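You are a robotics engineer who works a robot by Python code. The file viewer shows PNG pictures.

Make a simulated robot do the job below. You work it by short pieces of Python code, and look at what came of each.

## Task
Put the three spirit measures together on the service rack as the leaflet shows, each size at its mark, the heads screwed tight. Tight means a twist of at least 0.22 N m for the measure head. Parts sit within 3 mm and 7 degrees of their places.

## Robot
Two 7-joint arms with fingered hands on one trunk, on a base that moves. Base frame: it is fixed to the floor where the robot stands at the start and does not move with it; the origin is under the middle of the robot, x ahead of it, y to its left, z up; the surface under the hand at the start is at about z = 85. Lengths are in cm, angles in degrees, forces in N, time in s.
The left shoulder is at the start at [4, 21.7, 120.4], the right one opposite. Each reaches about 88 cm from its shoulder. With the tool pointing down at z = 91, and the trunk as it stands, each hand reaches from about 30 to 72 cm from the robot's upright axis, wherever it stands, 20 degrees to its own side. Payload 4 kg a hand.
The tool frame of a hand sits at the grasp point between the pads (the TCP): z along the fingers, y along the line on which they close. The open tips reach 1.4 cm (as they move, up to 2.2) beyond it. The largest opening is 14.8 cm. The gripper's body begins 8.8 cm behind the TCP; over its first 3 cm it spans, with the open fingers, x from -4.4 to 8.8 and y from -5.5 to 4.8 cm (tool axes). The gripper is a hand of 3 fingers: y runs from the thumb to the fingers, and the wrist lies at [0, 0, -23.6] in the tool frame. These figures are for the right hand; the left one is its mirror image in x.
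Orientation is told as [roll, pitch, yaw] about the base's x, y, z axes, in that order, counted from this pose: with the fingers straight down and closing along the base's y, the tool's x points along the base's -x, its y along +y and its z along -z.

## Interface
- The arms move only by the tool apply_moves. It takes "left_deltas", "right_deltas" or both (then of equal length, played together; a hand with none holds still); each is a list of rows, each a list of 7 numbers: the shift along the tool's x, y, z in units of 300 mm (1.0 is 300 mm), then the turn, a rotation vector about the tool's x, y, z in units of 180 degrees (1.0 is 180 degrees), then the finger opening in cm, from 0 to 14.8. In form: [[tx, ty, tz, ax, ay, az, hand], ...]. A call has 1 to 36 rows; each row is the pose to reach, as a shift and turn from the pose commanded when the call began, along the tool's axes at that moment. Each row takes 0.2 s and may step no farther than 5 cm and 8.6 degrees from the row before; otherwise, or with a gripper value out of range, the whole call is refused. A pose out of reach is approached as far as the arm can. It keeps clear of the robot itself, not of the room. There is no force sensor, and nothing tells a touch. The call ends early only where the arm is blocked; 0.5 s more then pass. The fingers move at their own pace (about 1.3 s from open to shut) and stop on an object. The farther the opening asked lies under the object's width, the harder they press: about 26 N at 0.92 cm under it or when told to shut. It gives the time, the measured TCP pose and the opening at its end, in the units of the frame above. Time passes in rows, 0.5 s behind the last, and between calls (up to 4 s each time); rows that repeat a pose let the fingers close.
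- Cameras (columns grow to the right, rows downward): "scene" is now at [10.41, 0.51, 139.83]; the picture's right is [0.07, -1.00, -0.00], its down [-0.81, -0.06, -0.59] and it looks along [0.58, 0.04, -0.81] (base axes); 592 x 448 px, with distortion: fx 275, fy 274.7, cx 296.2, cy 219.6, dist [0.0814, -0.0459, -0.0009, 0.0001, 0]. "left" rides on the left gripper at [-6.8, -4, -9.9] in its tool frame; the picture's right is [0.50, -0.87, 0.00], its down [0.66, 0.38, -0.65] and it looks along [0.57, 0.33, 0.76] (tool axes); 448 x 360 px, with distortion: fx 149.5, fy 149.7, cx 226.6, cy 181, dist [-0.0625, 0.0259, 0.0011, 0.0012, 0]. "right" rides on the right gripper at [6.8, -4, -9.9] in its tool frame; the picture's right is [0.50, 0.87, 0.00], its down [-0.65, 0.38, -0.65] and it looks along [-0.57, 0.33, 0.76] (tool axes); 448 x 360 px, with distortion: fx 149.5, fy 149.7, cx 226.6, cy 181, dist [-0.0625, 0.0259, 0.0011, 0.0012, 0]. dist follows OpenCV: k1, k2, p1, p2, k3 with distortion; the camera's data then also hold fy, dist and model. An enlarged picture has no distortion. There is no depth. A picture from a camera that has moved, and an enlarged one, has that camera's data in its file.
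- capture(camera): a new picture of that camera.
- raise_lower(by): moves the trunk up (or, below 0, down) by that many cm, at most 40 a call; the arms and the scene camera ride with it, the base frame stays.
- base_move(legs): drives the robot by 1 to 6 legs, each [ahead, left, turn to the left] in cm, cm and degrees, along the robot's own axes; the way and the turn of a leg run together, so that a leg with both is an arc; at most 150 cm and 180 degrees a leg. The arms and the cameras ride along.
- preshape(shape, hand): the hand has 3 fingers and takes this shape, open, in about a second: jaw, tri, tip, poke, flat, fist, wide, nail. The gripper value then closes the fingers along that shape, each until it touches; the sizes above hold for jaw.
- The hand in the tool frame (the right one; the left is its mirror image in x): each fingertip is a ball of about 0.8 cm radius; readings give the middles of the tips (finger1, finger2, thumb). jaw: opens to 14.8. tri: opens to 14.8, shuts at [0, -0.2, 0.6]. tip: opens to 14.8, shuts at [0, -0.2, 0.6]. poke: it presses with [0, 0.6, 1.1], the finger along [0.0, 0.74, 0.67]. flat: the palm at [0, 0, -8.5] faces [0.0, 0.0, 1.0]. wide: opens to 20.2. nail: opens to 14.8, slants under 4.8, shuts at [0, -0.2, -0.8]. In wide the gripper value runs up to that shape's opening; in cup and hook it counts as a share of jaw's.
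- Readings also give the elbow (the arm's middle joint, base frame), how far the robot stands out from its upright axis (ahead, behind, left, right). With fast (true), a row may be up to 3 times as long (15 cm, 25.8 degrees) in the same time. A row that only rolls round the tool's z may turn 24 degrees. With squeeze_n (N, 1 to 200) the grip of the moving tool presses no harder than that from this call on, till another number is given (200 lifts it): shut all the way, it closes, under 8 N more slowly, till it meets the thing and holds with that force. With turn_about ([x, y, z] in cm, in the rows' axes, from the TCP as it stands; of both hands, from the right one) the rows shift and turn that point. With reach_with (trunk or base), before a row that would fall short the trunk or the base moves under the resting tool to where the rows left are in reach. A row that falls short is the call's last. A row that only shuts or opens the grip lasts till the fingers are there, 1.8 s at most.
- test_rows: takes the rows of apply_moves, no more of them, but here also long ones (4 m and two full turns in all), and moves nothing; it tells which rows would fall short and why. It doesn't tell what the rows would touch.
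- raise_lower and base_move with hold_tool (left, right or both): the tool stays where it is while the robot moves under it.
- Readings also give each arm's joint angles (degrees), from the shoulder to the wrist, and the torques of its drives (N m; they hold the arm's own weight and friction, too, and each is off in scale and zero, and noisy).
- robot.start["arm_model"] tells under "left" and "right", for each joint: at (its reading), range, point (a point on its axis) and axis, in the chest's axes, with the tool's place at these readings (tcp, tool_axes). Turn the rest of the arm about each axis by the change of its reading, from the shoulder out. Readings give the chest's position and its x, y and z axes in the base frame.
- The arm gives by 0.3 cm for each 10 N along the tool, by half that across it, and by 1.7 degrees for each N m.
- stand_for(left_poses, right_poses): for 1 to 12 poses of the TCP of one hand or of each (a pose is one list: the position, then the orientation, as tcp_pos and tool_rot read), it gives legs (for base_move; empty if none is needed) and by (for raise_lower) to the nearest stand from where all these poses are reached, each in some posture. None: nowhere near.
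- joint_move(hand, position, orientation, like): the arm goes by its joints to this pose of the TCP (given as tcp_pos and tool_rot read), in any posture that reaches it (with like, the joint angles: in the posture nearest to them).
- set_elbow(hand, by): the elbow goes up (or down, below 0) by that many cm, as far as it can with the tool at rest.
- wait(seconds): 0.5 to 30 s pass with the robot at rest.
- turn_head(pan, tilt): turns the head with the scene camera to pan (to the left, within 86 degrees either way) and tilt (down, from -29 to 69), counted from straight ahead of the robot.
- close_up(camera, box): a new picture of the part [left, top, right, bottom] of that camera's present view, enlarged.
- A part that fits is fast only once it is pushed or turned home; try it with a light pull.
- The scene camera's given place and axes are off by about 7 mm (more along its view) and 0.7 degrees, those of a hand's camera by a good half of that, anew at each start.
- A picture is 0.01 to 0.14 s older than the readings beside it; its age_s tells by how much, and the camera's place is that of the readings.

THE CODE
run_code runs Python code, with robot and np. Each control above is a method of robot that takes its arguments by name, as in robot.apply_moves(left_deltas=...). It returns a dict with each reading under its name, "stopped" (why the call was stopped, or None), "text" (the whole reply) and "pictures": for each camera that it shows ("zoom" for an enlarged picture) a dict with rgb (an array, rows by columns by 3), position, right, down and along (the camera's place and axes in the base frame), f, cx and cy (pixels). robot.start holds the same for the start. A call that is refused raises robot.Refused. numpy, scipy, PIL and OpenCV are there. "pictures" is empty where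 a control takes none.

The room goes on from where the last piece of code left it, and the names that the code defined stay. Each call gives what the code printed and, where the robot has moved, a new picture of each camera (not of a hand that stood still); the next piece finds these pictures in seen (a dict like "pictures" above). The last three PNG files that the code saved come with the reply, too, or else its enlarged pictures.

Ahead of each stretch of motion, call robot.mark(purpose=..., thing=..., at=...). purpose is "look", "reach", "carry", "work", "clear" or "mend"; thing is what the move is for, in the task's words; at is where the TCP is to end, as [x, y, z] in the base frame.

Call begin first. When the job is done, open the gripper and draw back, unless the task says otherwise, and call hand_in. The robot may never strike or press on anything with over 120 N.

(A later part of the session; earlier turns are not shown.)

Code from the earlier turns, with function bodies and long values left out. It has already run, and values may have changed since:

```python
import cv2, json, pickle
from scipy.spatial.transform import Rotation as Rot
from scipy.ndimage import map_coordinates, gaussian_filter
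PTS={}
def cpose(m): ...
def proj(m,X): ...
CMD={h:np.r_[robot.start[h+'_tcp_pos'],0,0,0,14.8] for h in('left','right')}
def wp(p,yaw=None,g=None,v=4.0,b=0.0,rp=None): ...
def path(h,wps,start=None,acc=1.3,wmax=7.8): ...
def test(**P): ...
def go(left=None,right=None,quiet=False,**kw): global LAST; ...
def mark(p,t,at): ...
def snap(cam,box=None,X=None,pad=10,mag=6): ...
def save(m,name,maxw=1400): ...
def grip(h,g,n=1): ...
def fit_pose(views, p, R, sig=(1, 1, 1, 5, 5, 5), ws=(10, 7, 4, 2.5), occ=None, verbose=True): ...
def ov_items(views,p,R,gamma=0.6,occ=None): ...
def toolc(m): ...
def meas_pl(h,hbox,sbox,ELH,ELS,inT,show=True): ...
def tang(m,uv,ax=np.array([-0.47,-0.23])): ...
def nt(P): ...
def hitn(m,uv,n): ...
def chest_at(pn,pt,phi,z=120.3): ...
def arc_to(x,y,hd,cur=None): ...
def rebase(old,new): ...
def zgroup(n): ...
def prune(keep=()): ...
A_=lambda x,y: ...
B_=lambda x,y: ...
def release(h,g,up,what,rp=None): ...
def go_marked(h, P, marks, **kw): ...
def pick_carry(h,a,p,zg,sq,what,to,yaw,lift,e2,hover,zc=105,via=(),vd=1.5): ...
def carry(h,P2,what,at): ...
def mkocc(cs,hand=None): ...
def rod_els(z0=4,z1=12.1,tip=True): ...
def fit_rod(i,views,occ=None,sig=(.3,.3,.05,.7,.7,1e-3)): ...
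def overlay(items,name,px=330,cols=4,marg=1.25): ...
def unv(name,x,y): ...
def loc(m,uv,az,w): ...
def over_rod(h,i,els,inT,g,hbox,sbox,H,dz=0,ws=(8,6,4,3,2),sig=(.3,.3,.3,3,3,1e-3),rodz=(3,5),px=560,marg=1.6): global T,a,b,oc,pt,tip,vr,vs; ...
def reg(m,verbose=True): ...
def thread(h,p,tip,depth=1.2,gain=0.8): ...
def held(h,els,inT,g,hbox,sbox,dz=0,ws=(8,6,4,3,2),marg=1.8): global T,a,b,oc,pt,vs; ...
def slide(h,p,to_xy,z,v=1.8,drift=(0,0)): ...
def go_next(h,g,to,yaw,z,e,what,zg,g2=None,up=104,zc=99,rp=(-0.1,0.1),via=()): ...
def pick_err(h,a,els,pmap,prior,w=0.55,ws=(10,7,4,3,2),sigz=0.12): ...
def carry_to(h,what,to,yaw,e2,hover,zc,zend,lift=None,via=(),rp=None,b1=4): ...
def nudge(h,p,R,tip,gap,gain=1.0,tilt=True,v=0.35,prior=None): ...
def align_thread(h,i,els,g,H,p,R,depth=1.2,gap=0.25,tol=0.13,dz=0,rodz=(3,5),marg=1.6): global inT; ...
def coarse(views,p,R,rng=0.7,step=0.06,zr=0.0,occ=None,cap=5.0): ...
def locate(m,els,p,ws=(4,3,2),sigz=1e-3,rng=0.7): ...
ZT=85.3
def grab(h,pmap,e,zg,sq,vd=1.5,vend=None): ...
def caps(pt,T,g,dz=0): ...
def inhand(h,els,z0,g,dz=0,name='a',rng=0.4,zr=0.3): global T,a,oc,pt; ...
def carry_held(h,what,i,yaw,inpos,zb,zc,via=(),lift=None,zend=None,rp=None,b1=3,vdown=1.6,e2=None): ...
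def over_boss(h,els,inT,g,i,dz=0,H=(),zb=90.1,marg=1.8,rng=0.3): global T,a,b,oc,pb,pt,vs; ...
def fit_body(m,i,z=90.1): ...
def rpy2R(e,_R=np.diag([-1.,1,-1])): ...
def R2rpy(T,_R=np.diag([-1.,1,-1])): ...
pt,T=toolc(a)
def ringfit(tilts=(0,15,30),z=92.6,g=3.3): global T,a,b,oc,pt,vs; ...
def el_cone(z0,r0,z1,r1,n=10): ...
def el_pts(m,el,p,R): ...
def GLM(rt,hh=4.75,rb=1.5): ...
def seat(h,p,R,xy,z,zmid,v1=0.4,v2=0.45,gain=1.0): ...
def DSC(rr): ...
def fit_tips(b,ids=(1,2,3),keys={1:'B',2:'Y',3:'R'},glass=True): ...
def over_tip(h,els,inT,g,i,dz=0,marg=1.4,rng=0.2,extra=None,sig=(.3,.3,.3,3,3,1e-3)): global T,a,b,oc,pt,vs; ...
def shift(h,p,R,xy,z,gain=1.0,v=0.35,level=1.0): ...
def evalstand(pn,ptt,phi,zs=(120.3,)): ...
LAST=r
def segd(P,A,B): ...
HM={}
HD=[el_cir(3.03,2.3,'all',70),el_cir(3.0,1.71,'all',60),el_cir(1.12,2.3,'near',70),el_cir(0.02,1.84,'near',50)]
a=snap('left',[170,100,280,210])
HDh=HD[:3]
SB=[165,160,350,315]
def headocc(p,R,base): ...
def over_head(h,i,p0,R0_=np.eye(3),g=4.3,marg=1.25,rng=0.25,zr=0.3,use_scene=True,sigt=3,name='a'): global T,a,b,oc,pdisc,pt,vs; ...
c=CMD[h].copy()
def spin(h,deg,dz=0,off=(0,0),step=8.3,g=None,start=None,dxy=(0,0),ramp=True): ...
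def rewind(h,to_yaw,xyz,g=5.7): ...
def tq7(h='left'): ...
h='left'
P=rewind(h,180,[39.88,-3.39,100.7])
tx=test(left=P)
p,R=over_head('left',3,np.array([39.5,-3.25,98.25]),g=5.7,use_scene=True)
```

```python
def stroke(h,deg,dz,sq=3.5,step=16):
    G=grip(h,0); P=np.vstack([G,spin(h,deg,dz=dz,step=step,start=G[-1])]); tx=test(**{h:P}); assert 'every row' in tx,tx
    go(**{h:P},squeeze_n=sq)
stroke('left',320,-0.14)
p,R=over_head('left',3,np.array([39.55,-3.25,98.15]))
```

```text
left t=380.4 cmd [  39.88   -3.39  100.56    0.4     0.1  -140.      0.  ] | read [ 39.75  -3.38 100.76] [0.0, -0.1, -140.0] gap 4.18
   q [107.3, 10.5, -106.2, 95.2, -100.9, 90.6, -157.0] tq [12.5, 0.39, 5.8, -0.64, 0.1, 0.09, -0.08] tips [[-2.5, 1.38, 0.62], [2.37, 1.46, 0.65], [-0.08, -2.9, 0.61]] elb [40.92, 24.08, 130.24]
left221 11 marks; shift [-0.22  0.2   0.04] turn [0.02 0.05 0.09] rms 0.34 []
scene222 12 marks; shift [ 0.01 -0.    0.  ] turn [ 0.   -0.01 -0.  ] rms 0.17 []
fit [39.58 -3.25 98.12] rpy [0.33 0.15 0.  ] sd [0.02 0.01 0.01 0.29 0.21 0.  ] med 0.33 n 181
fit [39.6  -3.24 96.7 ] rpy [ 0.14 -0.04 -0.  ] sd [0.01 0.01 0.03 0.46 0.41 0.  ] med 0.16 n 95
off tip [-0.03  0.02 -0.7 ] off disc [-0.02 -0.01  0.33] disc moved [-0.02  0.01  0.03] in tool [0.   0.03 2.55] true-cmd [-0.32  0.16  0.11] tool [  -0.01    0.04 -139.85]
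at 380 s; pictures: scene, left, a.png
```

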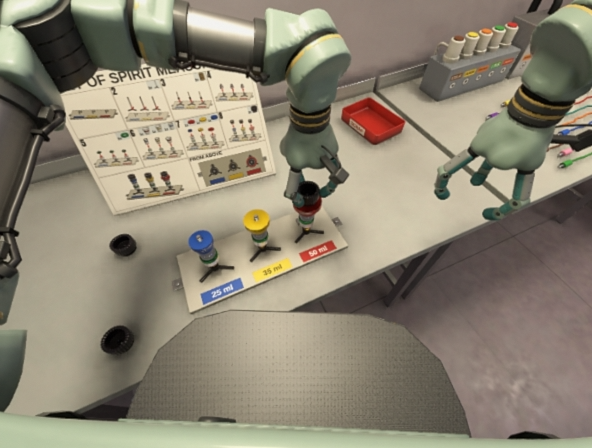

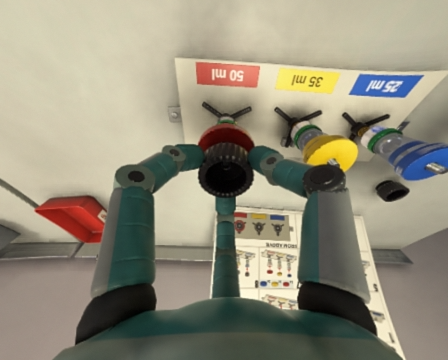

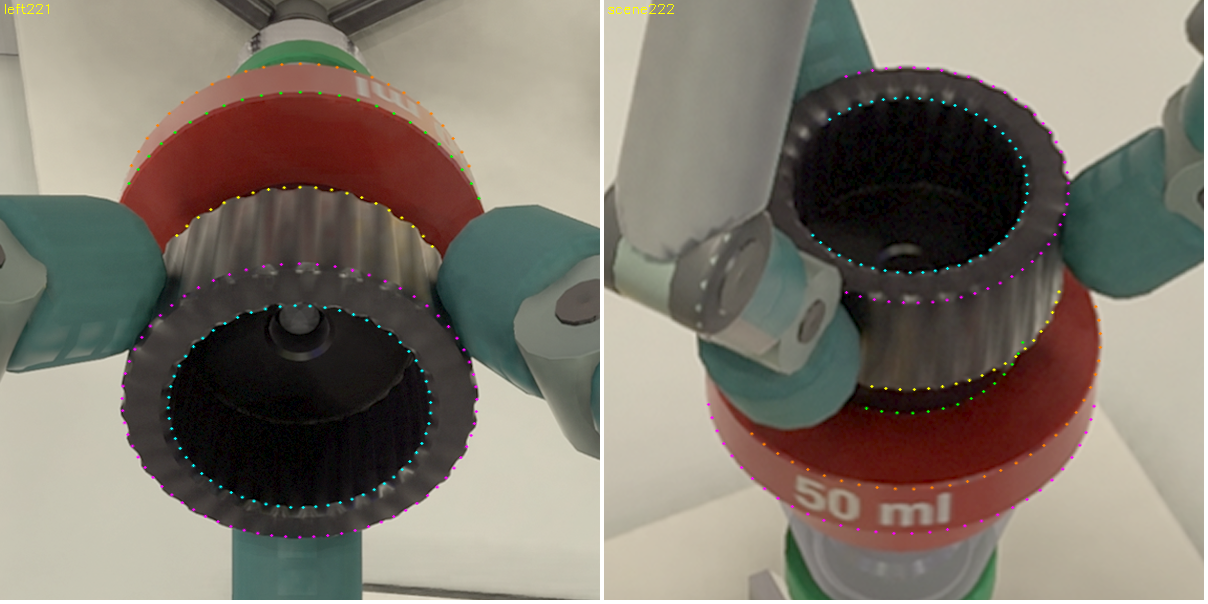

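```python
def cycle(h,top,deg,xy,z0,dz,sq=3.5,step=18):
    P=rewind(h,top,[*xy,z0]); tx=test(**{h:P}); assert 'every row' in tx,tx
    go(**{h:P},quiet=True); stroke(h,deg,dz,sq,step)
cycle('left',188,328,(39.89,-3.39),100.55,-0.14)
p,R=over_head('left',3,np.array([39.58,-3.25,98.0]))
if abs(tq7())<0.16:
    cycle('left',188,328,(39.89,-3.39),100.41,-0.14)
    p,R=over_head('left',3,np.array([39.58,-3.25,97.86]),name='b')
```

```text
left t=390.8 cmd [  39.89   -3.39  100.41    0.4     0.1  -140.      0.  ] | read [ 39.73  -3.47 100.31] [0.2, 0.2, -139.9] gap 4.37
   q [107.3, 10.4, -106.2, 95.3, -101.1, 90.6, -156.9] tq [12.6, 0.07, 6.17, -0.5, 0.05, -0.01, -0.09] tips [[-2.51, 1.4, 0.54], [2.36, 1.4, 0.58], [0.04, -2.98, 0.52]] elb [40.87, 24.3, 130.22]
left223 10 marks; shift [-0.24  0.17 -0.02] turn [0.01 0.05 0.02] rms 0.37 []
scene224 12 marks; shift [ 0.01 -0.   -0.  ] turn [ 0.   -0.01 -0.  ] rms 0.18 []
fit [39.6  -3.25 97.99] rpy [ 0.34 -0.36 -0.  ] sd [0.02 0.01 0.02 0.3  0.22 0.  ] med 0.36 n 179
fit [39.59 -3.25 96.72] rpy [ 0.16 -0.15 -0.  ] sd [0.01 0.01 0.04 0.47 0.41 0.  ] med 0.2 n 83
off tip [-0.02  0.02 -0.83] off disc [ 0.01 -0.01  0.19] disc moved [-0.03  0.    0.05] in tool [0.05 0.02 2.41] true-cmd [-0.35  0.12 -0.01] tool [   0.12    0.22 -139.95]
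left t=401.0 cmd [  39.89   -3.39  100.27    0.4     0.1  -140.      0.  ] | read [ 39.67  -3.36 100.39] [0.0, 0.0, -140.0] gap 4.29
   q [108.4, 10.3, -107.3, 95.3, -99.2, 89.4, -157.0] tq [12.51, 1.11, 5.88, -0.31, 0.17, 0.28, -0.2] tips [[-2.38, 1.49, 0.58], [2.4, 1.27, 0.59], [-0.02, -2.93, 0.45]] elb [40.73, 24.21, 130.34]
left225 10 marks; shift [-0.21  0.17 -0.01] turn [0.01 0.04 0.09] rms 0.33 []
scene226 12 marks; shift [ 0.01  0.   -0.  ] turn [ 0.   -0.01 -0.  ] rms 0.2 []
fit [39.56 -3.16 97.91] rpy [-0.1   0.02 -0.  ] sd [0.02 0.01 0.02 0.32 0.21 0.  ] med 0.29 n 168
fit [39.58 -3.16 96.72] rpy [-0.16 -0.14  0.  ] sd [0.01 0.01 0.04 0.46 0.4  0.  ] med 0.15 n 88
off tip [-0.05  0.11 -0.91] off disc [-0.02  0.    0.11] disc moved [-0.04  0.09  0.05] in tool [0.   0.01 2.37] true-cmd [-0.33  0.23  0.01] tool [  -0.13   -0.04 -139.92]
at 401 s; pictures: scene, left, a.png, b.png
```

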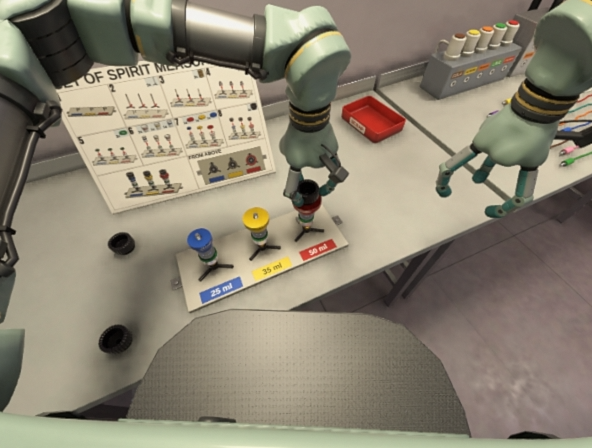

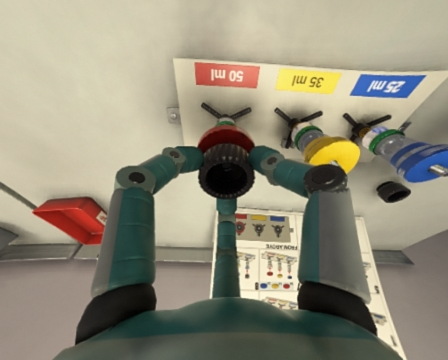

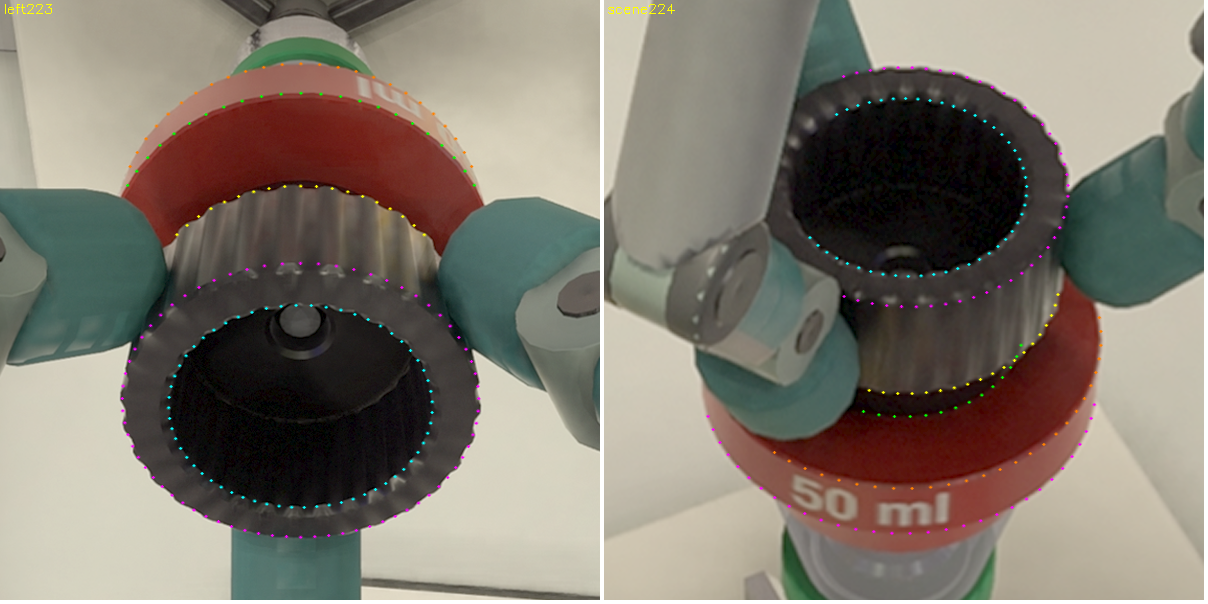

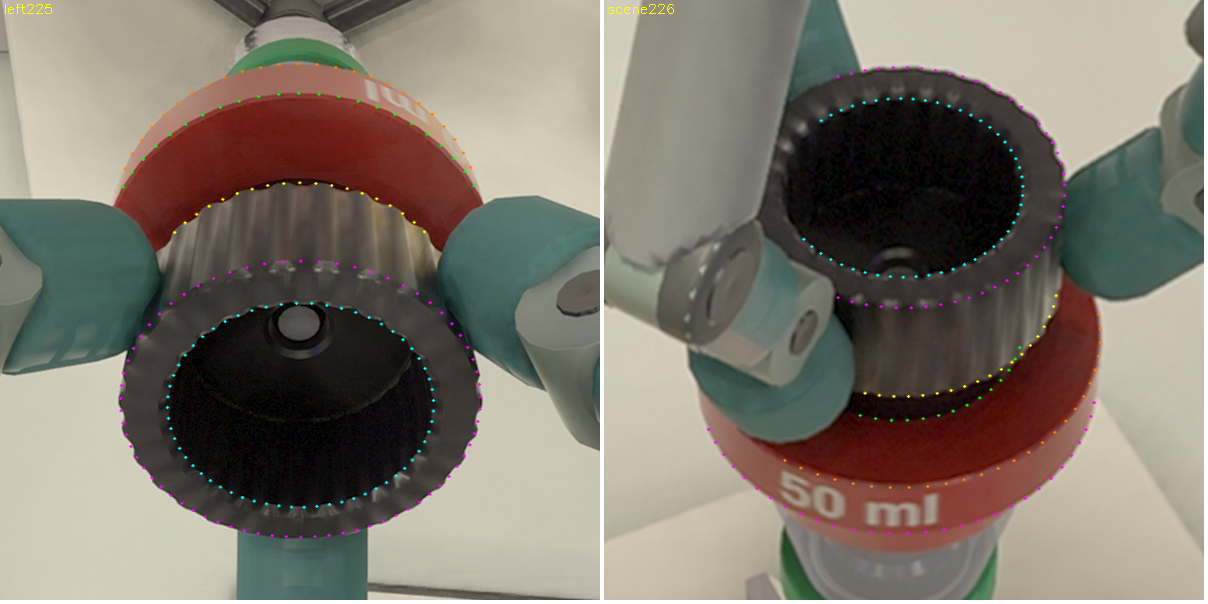

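```python
P=rewind(h,-5,[39.89,-3.42,100.33]); tx=test(left=P); assert 'every row' in tx,tx
go(left=P); print('free',tq7())
def tighten(h,deg,sq,first=False,step=5):
    G=grip(h,0); S=spin(h,deg,dz=-0.15*deg/360,step=step,start=G[-1])
    go(**{h:np.vstack([G,S]) if first else S},squeeze_n=sq); print('   tq7',tq7())
tighten('left',20,7.5,True)
p,R=over_head('left',3,np.array([39.58,-3.25,97.9]))
```

```text
left t=404.3 cmd [ 39.89  -3.42 100.33  -0.21  -0.35  -5.     5.7 ] | read [ 39.75  -3.32 100.44] [0.3, -0.1, -5.0] gap 5.66
   q [101.5, 11.6, -98.2, 95.1, -110.5, 100.4, -24.6] tq [12.37, 0.04, 6.95, -0.23, -0.08, 0.1, 0.05] tips [[-3.22, 1.93, 0.66], [3.25, 1.8, 0.57], [0.0, -3.63, 0.54]] elb [41.78, 24.51, 126.87]
free 0.05
left t=406.4 cmd [ 39.89  -3.42 100.32  -0.08  -0.4  -25.     0.  ] | read [ 39.71  -3.31 100.41] [0.1, 0.1, -24.5] gap 4.02
   q [102.7, 11.5, -99.8, 95.3, -108.4, 98.3, -43.5] tq [13.03, 0.83, 7.36, 0.26, 0.31, 0.16, -0.22] tips [[-2.26, 1.47, 0.62], [2.61, 1.35, 0.63], [0.0, -2.79, 0.59]] elb [41.69, 24.54, 127.44]
   tq7 -0.22
left227 3 marks; shift [-0.06  0.01 -0.01] turn [-0.    0.01  0.02] rms 0.18 []
scene228 12 marks; shift [ 0.01 -0.    0.  ] turn [ 0.   -0.01 -0.  ] rms 0.16 []
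fit [39.55 -3.19 97.89] rpy [-0.14  0.26 -0.  ] sd [0.01 0.01 0.01 0.25 0.24 0.  ] med 0.36 n 176
fit [39.59 -3.2  96.7 ] rpy [-0.08  0.34 -0.  ] sd [0.01 0.01 0.02 0.41 0.44 0.  ] med 0.35 n 83
off tip [-0.06  0.08 -0.93] off disc [-0.04  0.01  0.11] disc moved [-0.03  0.05  0.03] in tool [0.17 0.09 2.43] true-cmd [-0.22  0.07 -0.  ] tool [  0.11   0.12 -24.67]
at 406 s; pictures: scene, left, a.png
```

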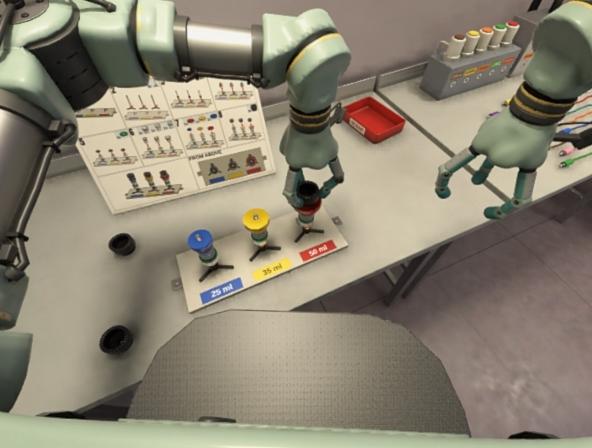

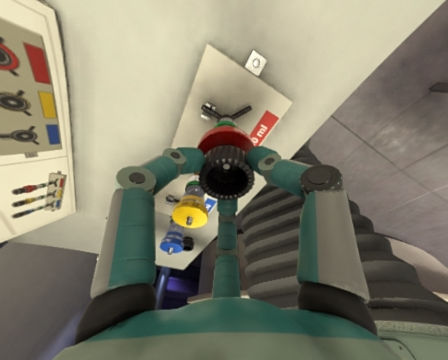

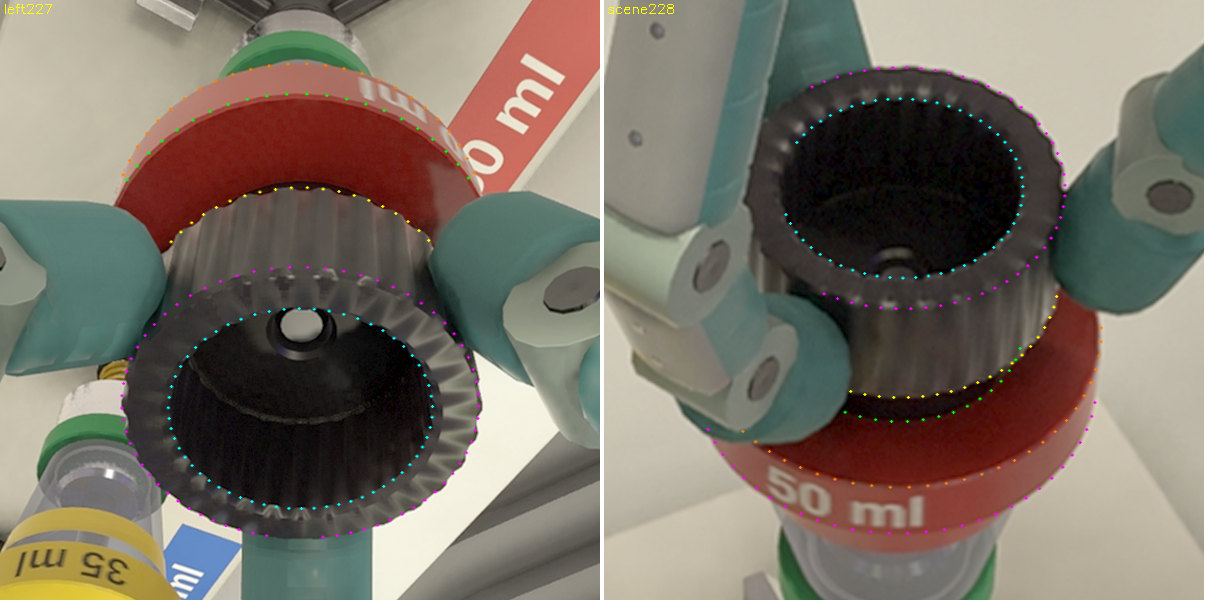

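```python
tighten('left',15,7.5)
p,R=over_head('left',3,p)
```

```text
left t=407.7 cmd [ 39.89  -3.42 100.32   0.03  -0.41 -40.     0.  ] | read [ 39.76  -3.28 100.43] [0.0, 0.1, -39.8] gap 4.02
   q [103.6, 11.4, -101.0, 95.2, -106.9, 96.9, -58.4] tq [13.51, 1.01, 7.15, -0.42, -0.08, 0.01, -0.28] tips [[-2.39, 1.33, 0.63], [2.47, 1.44, 0.66], [0.0, -2.79, 0.59]] elb [41.48, 24.41, 128.2]
   tq7 -0.28
left229 3 marks; shift [-0.09 -0.01 -0.08] turn [-0.02  0.01 -0.01] rms 0.33 []
scene230 12 marks; shift [ 0.01 -0.    0.  ] turn [-0.   -0.01 -0.  ] rms 0.16 []
fit [39.64 -3.12 97.92] rpy [0.18 0.53 0.  ] sd [0.01 0.01 0.01 0.23 0.24 0.  ] med 0.3 n 200
fit [39.68 -3.17 96.69] rpy [-0.35  0.57 -0.  ] sd [0.01 0.01 0.02 0.41 0.51 0.  ] med 0.34 n 87
off tip [ 0.03  0.15 -0.9 ] off disc [-0.05  0.05  0.15] disc moved [0.06 0.08 0.02] in tool [0.18 0.11 2.48] true-cmd [-0.17  0.09  0.09] tool [  0.13   0.2  -39.78]
at 408 s; pictures: scene, left, a.png
```

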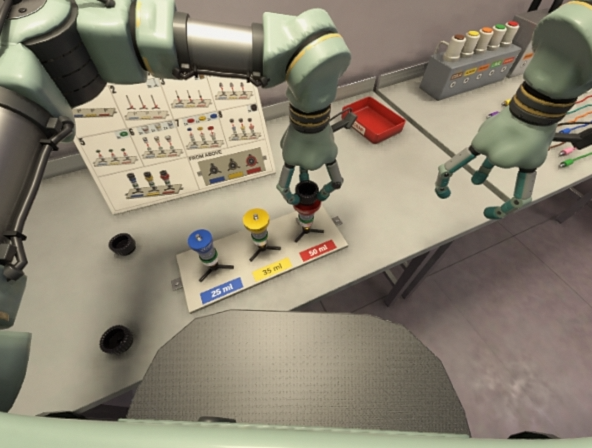

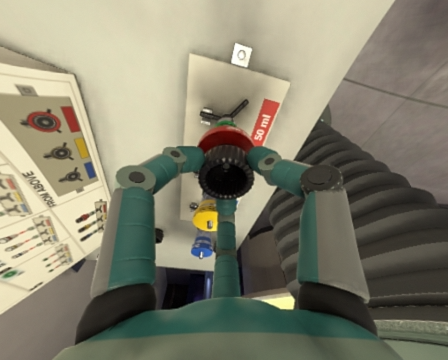

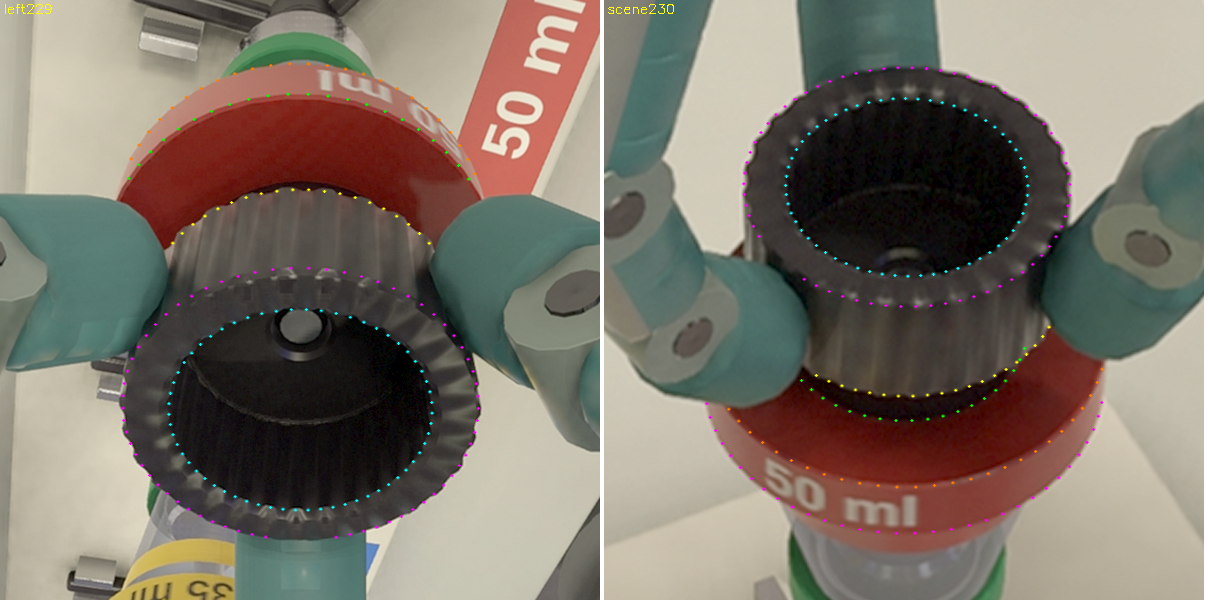

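```python
def knurl(m,p,R,T,n=720):
    # phase of the knurl on the side facing the hand camera, in tool angle
    t=np.linspace(0,2*np.pi,n,endpoint=False); o,_=cpose(m); out=[]
    d=np.cos(t)[:,None]*T[:,0]+np.sin(t)[:,None]*T[:,1]; d-=np.outer(d@R[:,2],R[:,2])
    v=(o-p); v-=R[:,2]*(v@R[:,2]); v/=np.linalg.norm(v); ok=d@v>0.75
    g=np.log(m['rgb'].astype(np.float32).sum(2)+30); s=0
    for z in (1.6,2.0,2.4,2.7):
        uv=proj(m,p+R[:,2]*z+2.27*d).astype(np.float32); s=s+cv2.remap(g,uv[None,:,0],uv[None,:,1],cv2.INTER_LINEAR)[0]
    s=(s-gaussian_filter(s,14,mode='wrap'))*ok
    A={k:(s*np.exp(-1j*k*t)).sum() for k in range(24,42)}; k=max(A,key=lambda k:abs(A[k])); return k,{kk:round(float(np.degrees(np.angle(A[kk]))/kk),2) for kk in (k,30,32)}
print(knurl(a,p,R,T))
tighten('left',18,9.5)
p,R=over_head('left',3,p); print(knurl(a,p,R,T))
```

```text
(27, {27: -6.27, 30: -3.57, 32: 1.17})
left t=409.0 cmd [ 39.89  -3.42 100.31   0.15  -0.38 -58.     0.  ] | read [ 39.81  -3.41 100.26] [-0.1, 0.2, -57.5] gap 4.01
   q [104.5, 11.0, -102.4, 94.8, -105.3, 95.4, -76.0] tq [12.82, 0.13, 6.19, -0.47, -0.1, -0.05, -0.3] tips [[-2.39, 1.33, 0.63], [2.47, 1.44, 0.66], [0.0, -2.79, 0.59]] elb [41.01, 24.29, 128.58]
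   tq7 -0.3
left231 6 marks; shift [-0.2   0.05 -0.08] turn [-0.04  0.04  0.13] rms 0.26 []
scene232 12 marks; shift [ 0.01 -0.   -0.  ] turn [ 0.   -0.01 -0.  ] rms 0.17 []
fit [39.75 -3.18 97.92] rpy [0.27 0.86 0.  ] sd [0.01 0.01 0.01 0.21 0.26 0.  ] med 0.38 n 189
fit [39.77 -3.22 96.7 ] rpy [-0.19  0.66 -0.  ] sd [0.01 0.01 0.02 0.37 0.49 0.  ] med 0.26 n 85
off tip [ 0.13  0.09 -0.9 ] off disc [-0.03  0.03  0.14] disc moved [0.15 0.03 0.03] in tool [0.15 0.08 2.43] true-cmd [-0.12  0.06  0.04] tool [ -0.14   0.22 -57.38]
(28, {28: -0.05, 30: -2.86, 32: 2.4})
at 409 s; pictures: scene, left, a.png
```

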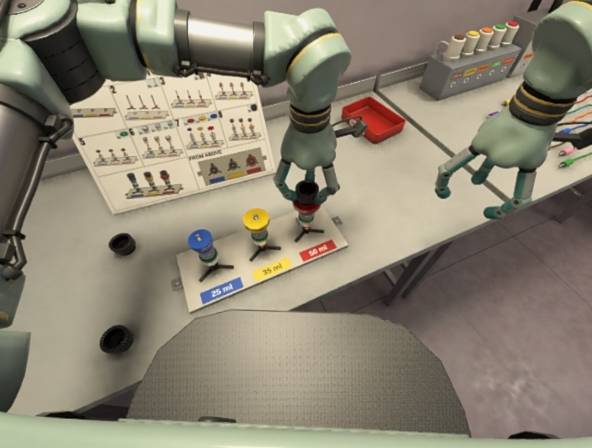

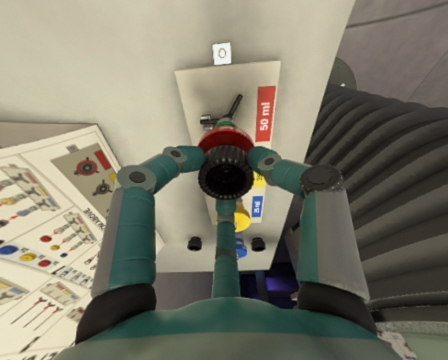

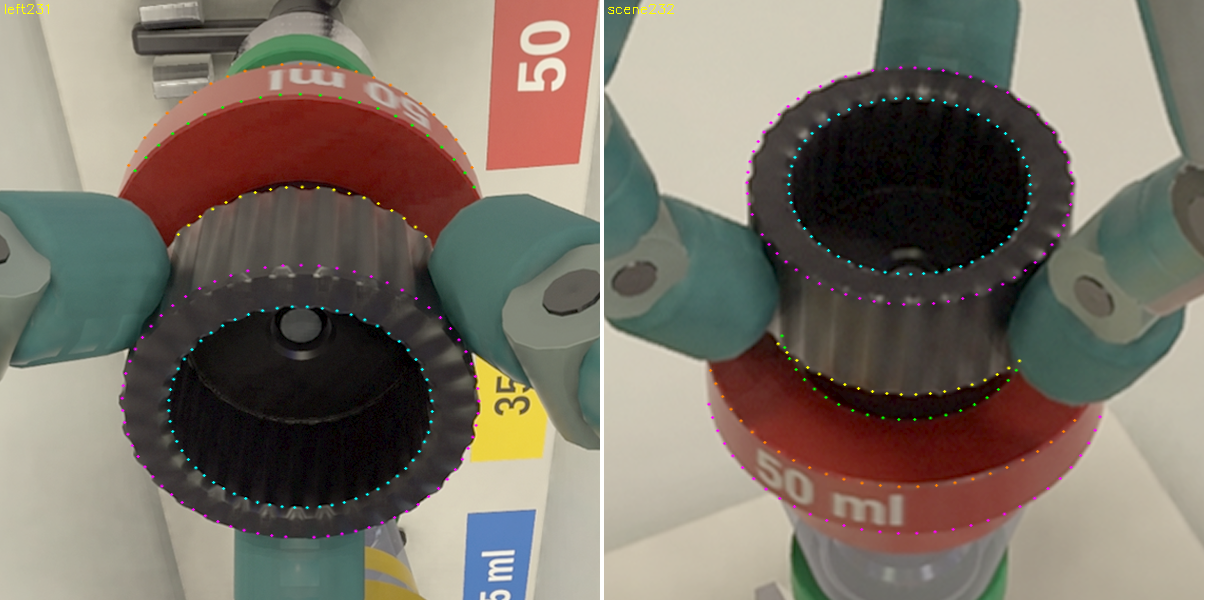

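```python
tighten('left',30,9.5,step=6)
def readtq(n=3):
    global LAST
    v=[tq7()]
    for k in range(n): LAST=robot.wait(seconds=0.5); v.append(tq7())
    print('tq7',v,np.mean(v).round(3)); return np.mean(v)
readtq(2)
p,R=over_head('left',3,p,marg=1.7); print(knurl(a,p,R,T))
```

```text
left t=410.6 cmd [ 39.89  -3.42 100.3    0.32  -0.25 -88.     0.  ] | read [ 39.81  -3.35 100.27] [0.1, 0.2, -87.4] gap 4.02
   q [106.0, 10.8, -104.4, 95.3, -103.1, 92.9, -104.8] tq [13.14, 0.88, 7.07, -0.06, 0.03, -0.03, -0.43] tips [[-2.31, 1.48, 0.62], [2.49, 1.28, 0.6], [0.0, -2.79, 0.59]] elb [40.99, 24.35, 129.39]
   tq7 -0.43
tq7 [-0.43, -0.36, -0.35] -0.38
left233 6 marks; shift [-0.17  0.08 -0.04] turn [-0.01  0.03  0.04] rms 0.16 []
scene234 12 marks; shift [0.01 0.   0.  ] turn [ 0.   -0.01 -0.  ] rms 0.19 []
fit [39.68 -3.19 97.9 ] rpy [0.35 0.67 0.  ] sd [0.01 0.01 0.01 0.22 0.25 0.  ] med 0.42 n 172
fit [39.7  -3.23 96.68] rpy [-0.17  0.52 -0.  ] sd [0.01 0.01 0.02 0.36 0.47 0.  ] med 0.16 n 91
off tip [ 0.07  0.08 -0.92] off disc [-0.02  0.04  0.13] disc moved [0.08 0.02 0.01] in tool [0.07 0.06 2.42] true-cmd [-0.26  0.15  0.02] tool [ -0.03   0.12 -87.31]
(27, {27: -3.51, 30: 0.67, 32: 2.44})
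at 412 s; pictures: scene, left, a.png
```

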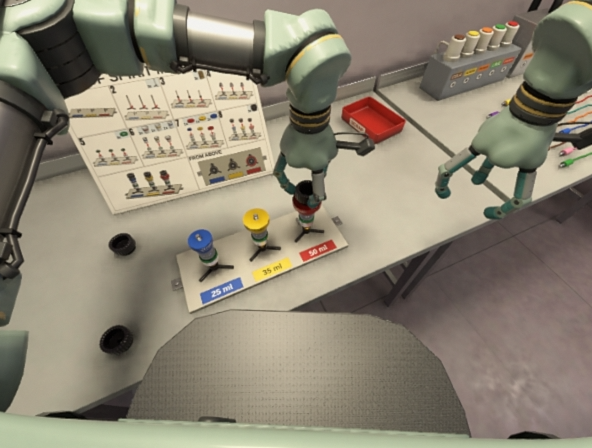

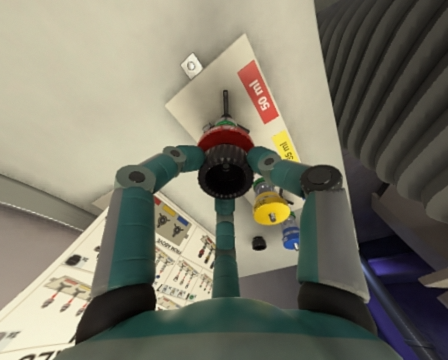

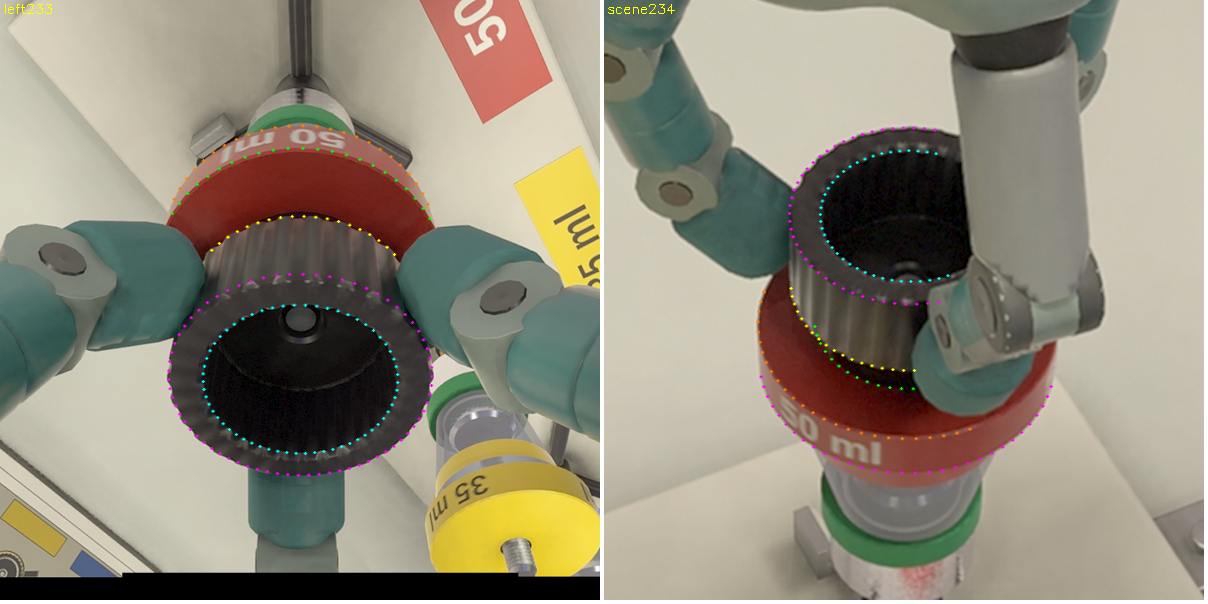

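```python
h='left'; pm=HM['he1']; e=np.array([-0.2,0.18,0.2]); c=CMD[h].copy(); G=grip(h,5.9)
P=np.vstack([G,path(h,[wp([c[0],c[1],105.0],yaw=-70,v=2.5,b=1.5),wp([46,14,104.8],yaw=-5,b=8),wp(np.r_[pm[:2],99]-e,yaw=70,g=6.0,rp=(-0.4,0.0),b=5),wp(np.r_[pm[:2],91.5]-e,yaw=86,v=2.0)],start=G[-1])])
tx=test(left=P); print(tx,len(P)); assert 'every row' in tx
mark('reach','black measure head',[pm[0],pm[1],ZT+2.65]); go(left=P,squeeze_n=8)
a=snap('left',[170,100,280,210]); ph,e=pick_err(h,a,HDh,pm,e)
b=snap('scene',SB); reg(b)
fit_pose([(b,HD)],np.r_[PTS['t3'][:2],97.9],np.eye(3),sig=(.1,.1,.1,3,3,1e-3),ws=(6,4,3,2))
fit_tips(b,(1,2),glass=False)
b3=snap('scene',[270,165,350,260]); save(b3,'b'); overlay(ov_items([(a,HDh)],ph,np.eye(3),0.6),'c',px=400,cols=1,marg=1.8)
```

```text
every row is in reach
left fingertips at the last pose, as now bent (base frame): [[46.8, 39.2, 90.9], [46.4, 34.5, 91.0], [50.8, 36.5, 90.9]] 26
left t=419.1 cmd [48.25 36.65 91.3  -0.4   0.   86.    6.  ] | read [48.06 36.81 91.5 ] [0.0, -0.2, 86.0] gap 5.78
   q [94.2, 71.1, -104.4, 112.1, -121.8, 95.7, 27.5] tq [7.51, -1.21, 6.82, 1.05, -0.11, 0.06, 0.01] tips [[-3.18, 1.96, 0.63], [3.21, 1.92, 0.62], [0.07, -3.68, 0.6]] elb [31.67, 59.0, 120.36]
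fit [47.92 36.66 85.37] rpy [ 0.  0. -0.] sd [0.01 0.01 0.03 0.   0.   0.  ] med 0.5 n 87
apparent-map [-0.13 -0.17  0.07] measured err [-0.11  0.4   0.2 ] used [-0.15  0.3   0.2 ]
scene236 12 marks; shift [ 0.01  0.   -0.  ] turn [ 0.   -0.01 -0.  ] rms 0.17 []
fit [39.59 -3.27 97.84] rpy [0.1  0.18 0.  ] sd [0.05 0.03 0.06 0.45 0.37 0.  ] med 0.35 n 151
S1 tip [36.72 18.48] was [36.71 18.49]
S2 tip [38.13  7.63] was [38.13  7.64]
b scale 1
at 419 s; pictures: scene, left, a.png, b.png, c.png
```

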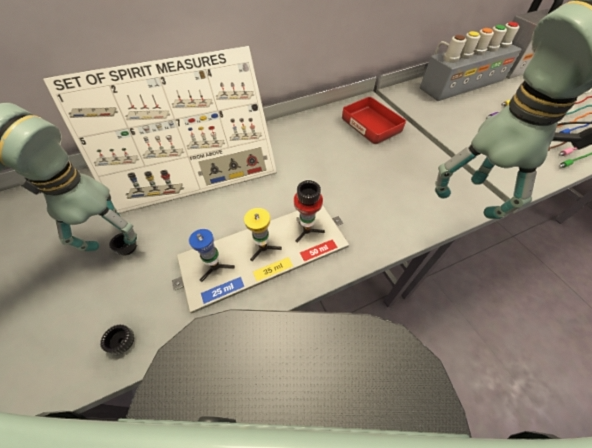

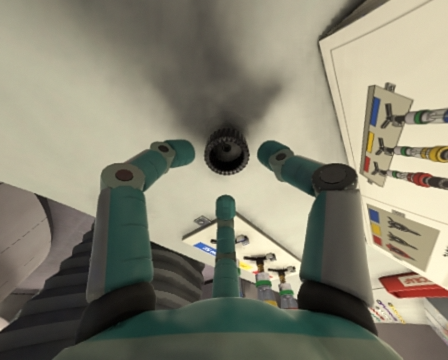

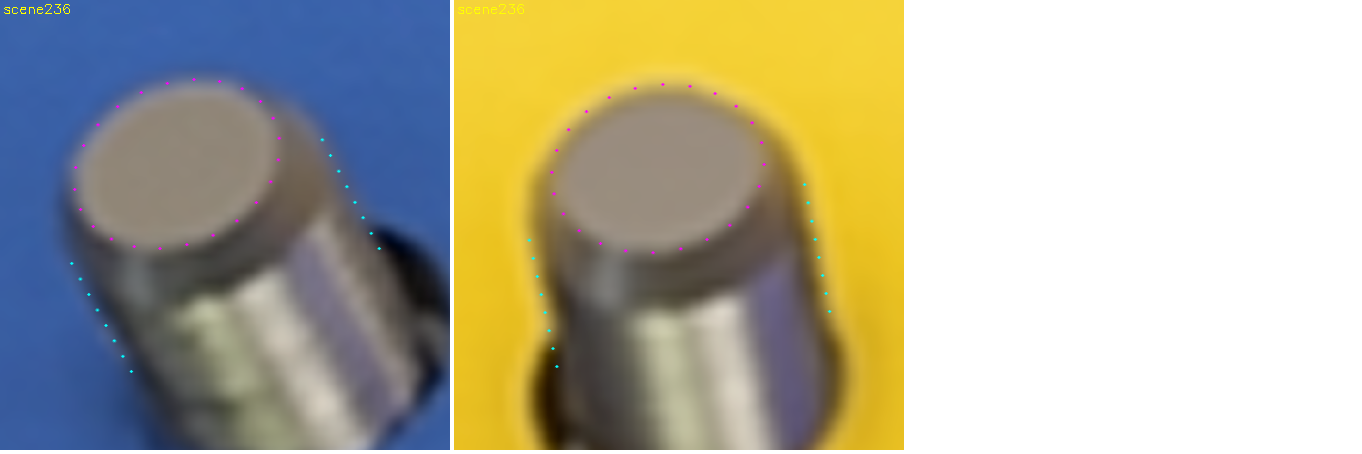

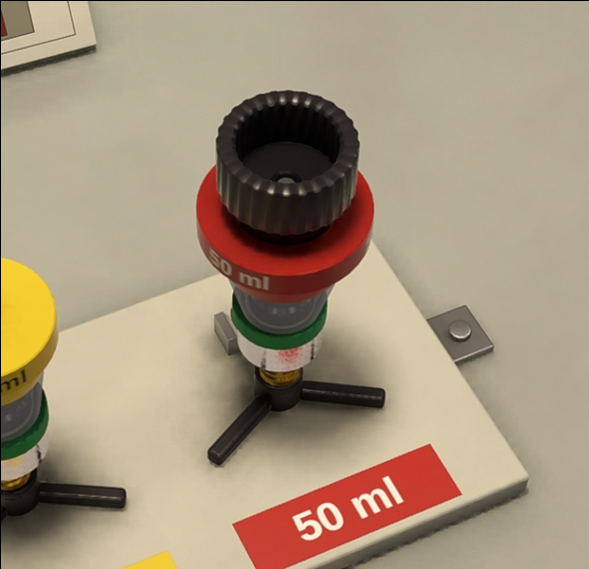

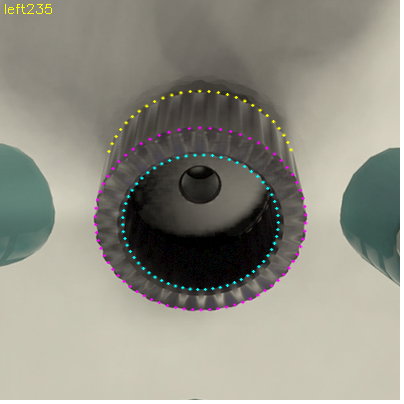

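```python
e=np.array([-0.2,0.22,0.17]); gp=grab('left',pm,e,ZT+2.65,8,vd=1.3)
p,R=inhand('left',HDh,2.6,gp,name='b')
assert 3.9<gp<4.6 and np.linalg.norm(T.T@(p-pt)-[0.15,0.08,2.55])<0.35
inT=(T.T@(p-pt),T.T); c=CMD[h].copy(); yaw=86; rp=(-0.4,0.15); e2=np.array([-0.25,0.1,0.0])
tcp=np.r_[PTS['t2'][:2],99.25+inT[0][2]]-e2
W=[wp(c[:3]+[0,0,1.6],v=1.2),wp([c[0]-1,c[1]-6,103.8],v=3,b=7),wp([44,14,104],b=4),wp([tcp[0],tcp[1],103.7],yaw=yaw,rp=rp,b=1.0),wp(tcp,v=1.0)]
P=path(h,W); print(len(P))
carry(h,P,'measure head onto the 35 ml measure',[tcp[0],tcp[1],100.8])
p,R=over_head('left',2,None,rng=0.3)
```

```text
left t=421.5 cmd [48.25 36.61 87.78 -0.4   0.   86.    0.  ] | read [48.03 36.77 88.09] [0.1, -0.2, 86.0] gap 3.97
   q [89.1, 70.2, -104.7, 110.8, -122.8, 90.2, 30.0] tq [7.58, -0.28, 6.64, 0.81, -0.03, 0.01, -0.02] tips [[-2.34, 1.38, 0.63], [2.46, 1.5, 0.64], [-0.02, -2.54, 0.59]] elb [31.99, 58.54, 119.12]
fit [47.91 36.7  85.41] rpy [0.16 0.1  0.  ] sd [0.02 0.03 0.02 0.34 0.34 0.  ] med 0.53 n 72
in tool [0.2  0.21 2.65]
17
left t=426.3 cmd [ 38.38   7.53 101.9   -0.4    0.15  86.     0.  ] | read [ 38.24   7.62 101.91] [0.0, -0.3, 86.0] gap 4.01
   q [100.3, 28.5, -91.7, 115.8, -115.3, 108.3, 67.6] tq [11.77, -0.05, 6.7, 0.05, 0.13, 0.16, -0.05] tips [[-2.47, 1.33, 0.63], [2.44, 1.34, 0.51], [0.01, -2.71, 0.54]] elb [42.75, 35.21, 126.05]
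left239 5 marks; shift [0.04 0.11 0.06] turn [ 0.05 -0.    0.01] rms 0.16 []
scene240 12 marks; shift [ 0.01 -0.   -0.  ] turn [-0.   -0.01 -0.  ] rms 0.22 []
fit [38.05  7.63 99.28] rpy [-0.11  0.62 -0.  ] sd [0.01 0.01 0.01 0.24 0.23 0.  ] med 0.44 n 198
fit [38.17  7.67 96.68] rpy [0.03 0.48 0.  ] sd [0.01 0.01 0.02 0.43 0.45 0.  ] med 0.21 n 98
off tip [-0.08  0.    0.46] off disc [-0.12 -0.05  1.52] disc moved [0.04 0.   0.01] in tool [0.18 0.18 2.63] true-cmd [-0.14  0.25  0.01] tool [ 0.07 -0.33 85.97]
at 426 s; pictures: scene, left, b.png, a.png
```

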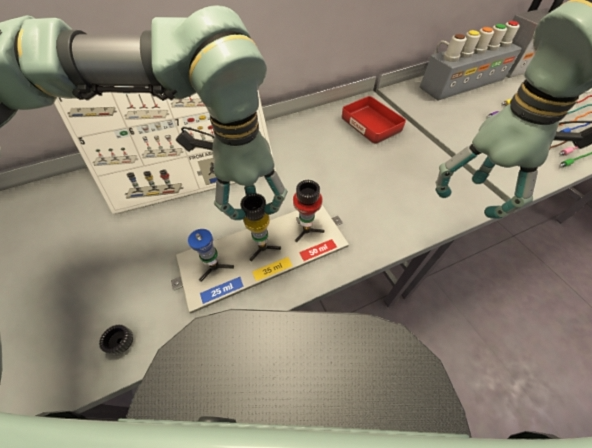

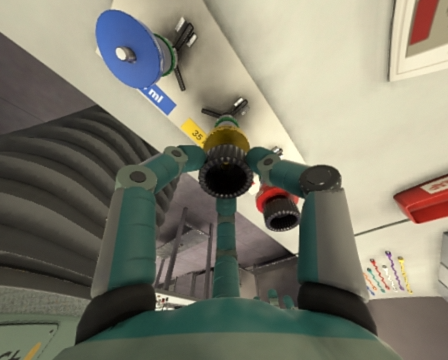

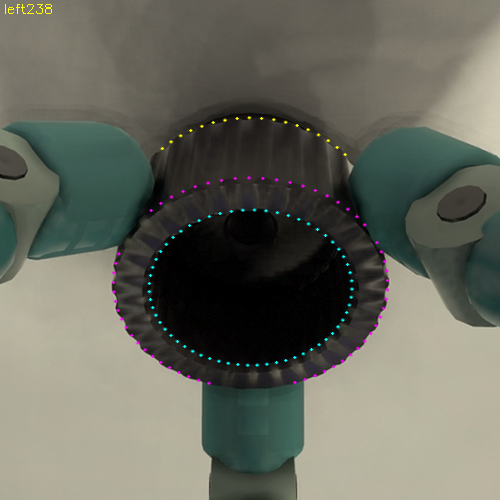

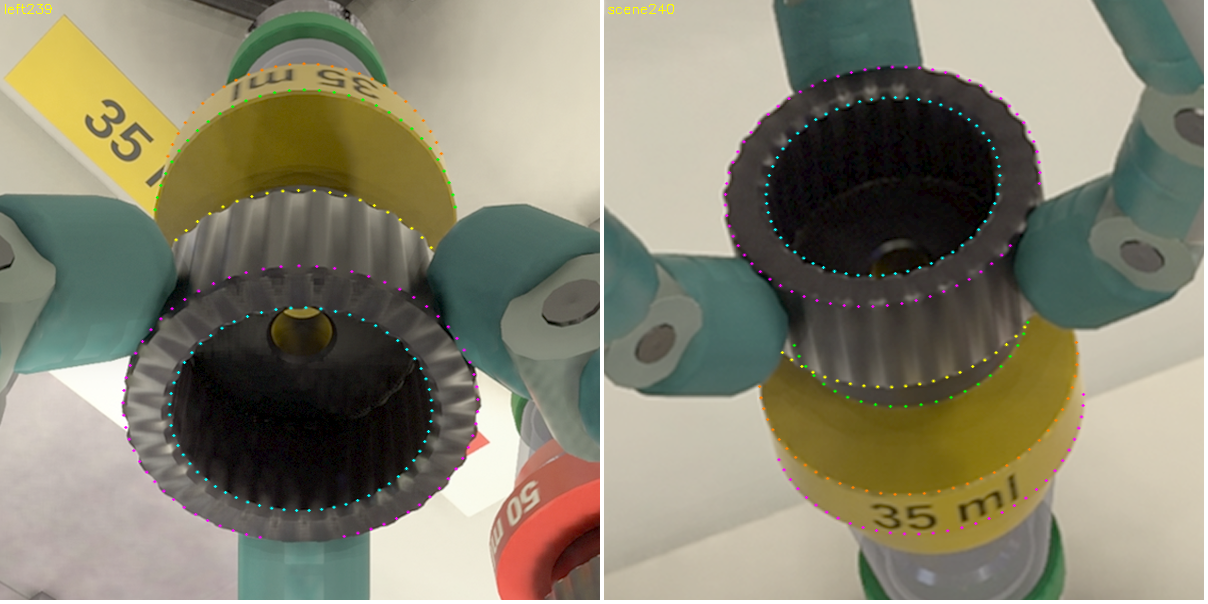

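```python
inT=(T.T@(p-pt),T.T@R); c=CMD[h].copy()
go(left=path(h,[wp(c[:3]+[0.09,-0.03,-0.35],v=0.25,b=0.05),wp(c[:3]+[0.09,-0.03,-1.25],v=0.28)]))
p,R=over_head('left',2,None)
```

```text
left t=427.7 cmd [ 38.47   7.5  100.65  -0.4    0.15  86.     0.  ] | read [ 38.32   7.59 100.9 ] [-0.1, -0.2, 85.9] gap 4.06
   q [99.1, 28.6, -92.3, 115.9, -116.5, 107.4, 68.0] tq [9.97, -0.12, 5.28, 0.49, 0.16, 0.12, 0.0] tips [[-2.47, 1.33, 0.63], [2.44, 1.34, 0.51], [0.01, -2.71, 0.54]] elb [42.69, 35.16, 124.96]
left241 5 marks; shift [-0.09  0.2  -0.05] turn [0.08 0.01 0.03] rms 0.19 []
scene242 12 marks; shift [0.01 0.   0.  ] turn [ 0.   -0.01 -0.  ] rms 0.2 []
fit [38.18  7.6  98.27] rpy [-0.4   0.43 -0.  ] sd [0.01 0.01 0.01 0.23 0.23 0.  ] med 0.39 n 206
fit [38.21  7.68 96.67] rpy [0.03 0.59 0.  ] sd [0.01 0.01 0.02 0.42 0.44 0.  ] med 0.27 n 93
off tip [ 0.05 -0.03 -0.55] off disc [-0.03 -0.07  0.52] disc moved [ 0.08  0.01 -0.  ] in tool [0.21 0.16 2.59] true-cmd [-0.12  0.3   0.21] tool [-0.06 -0.24 85.95]
at 428 s; pictures: scene, left, a.png
```

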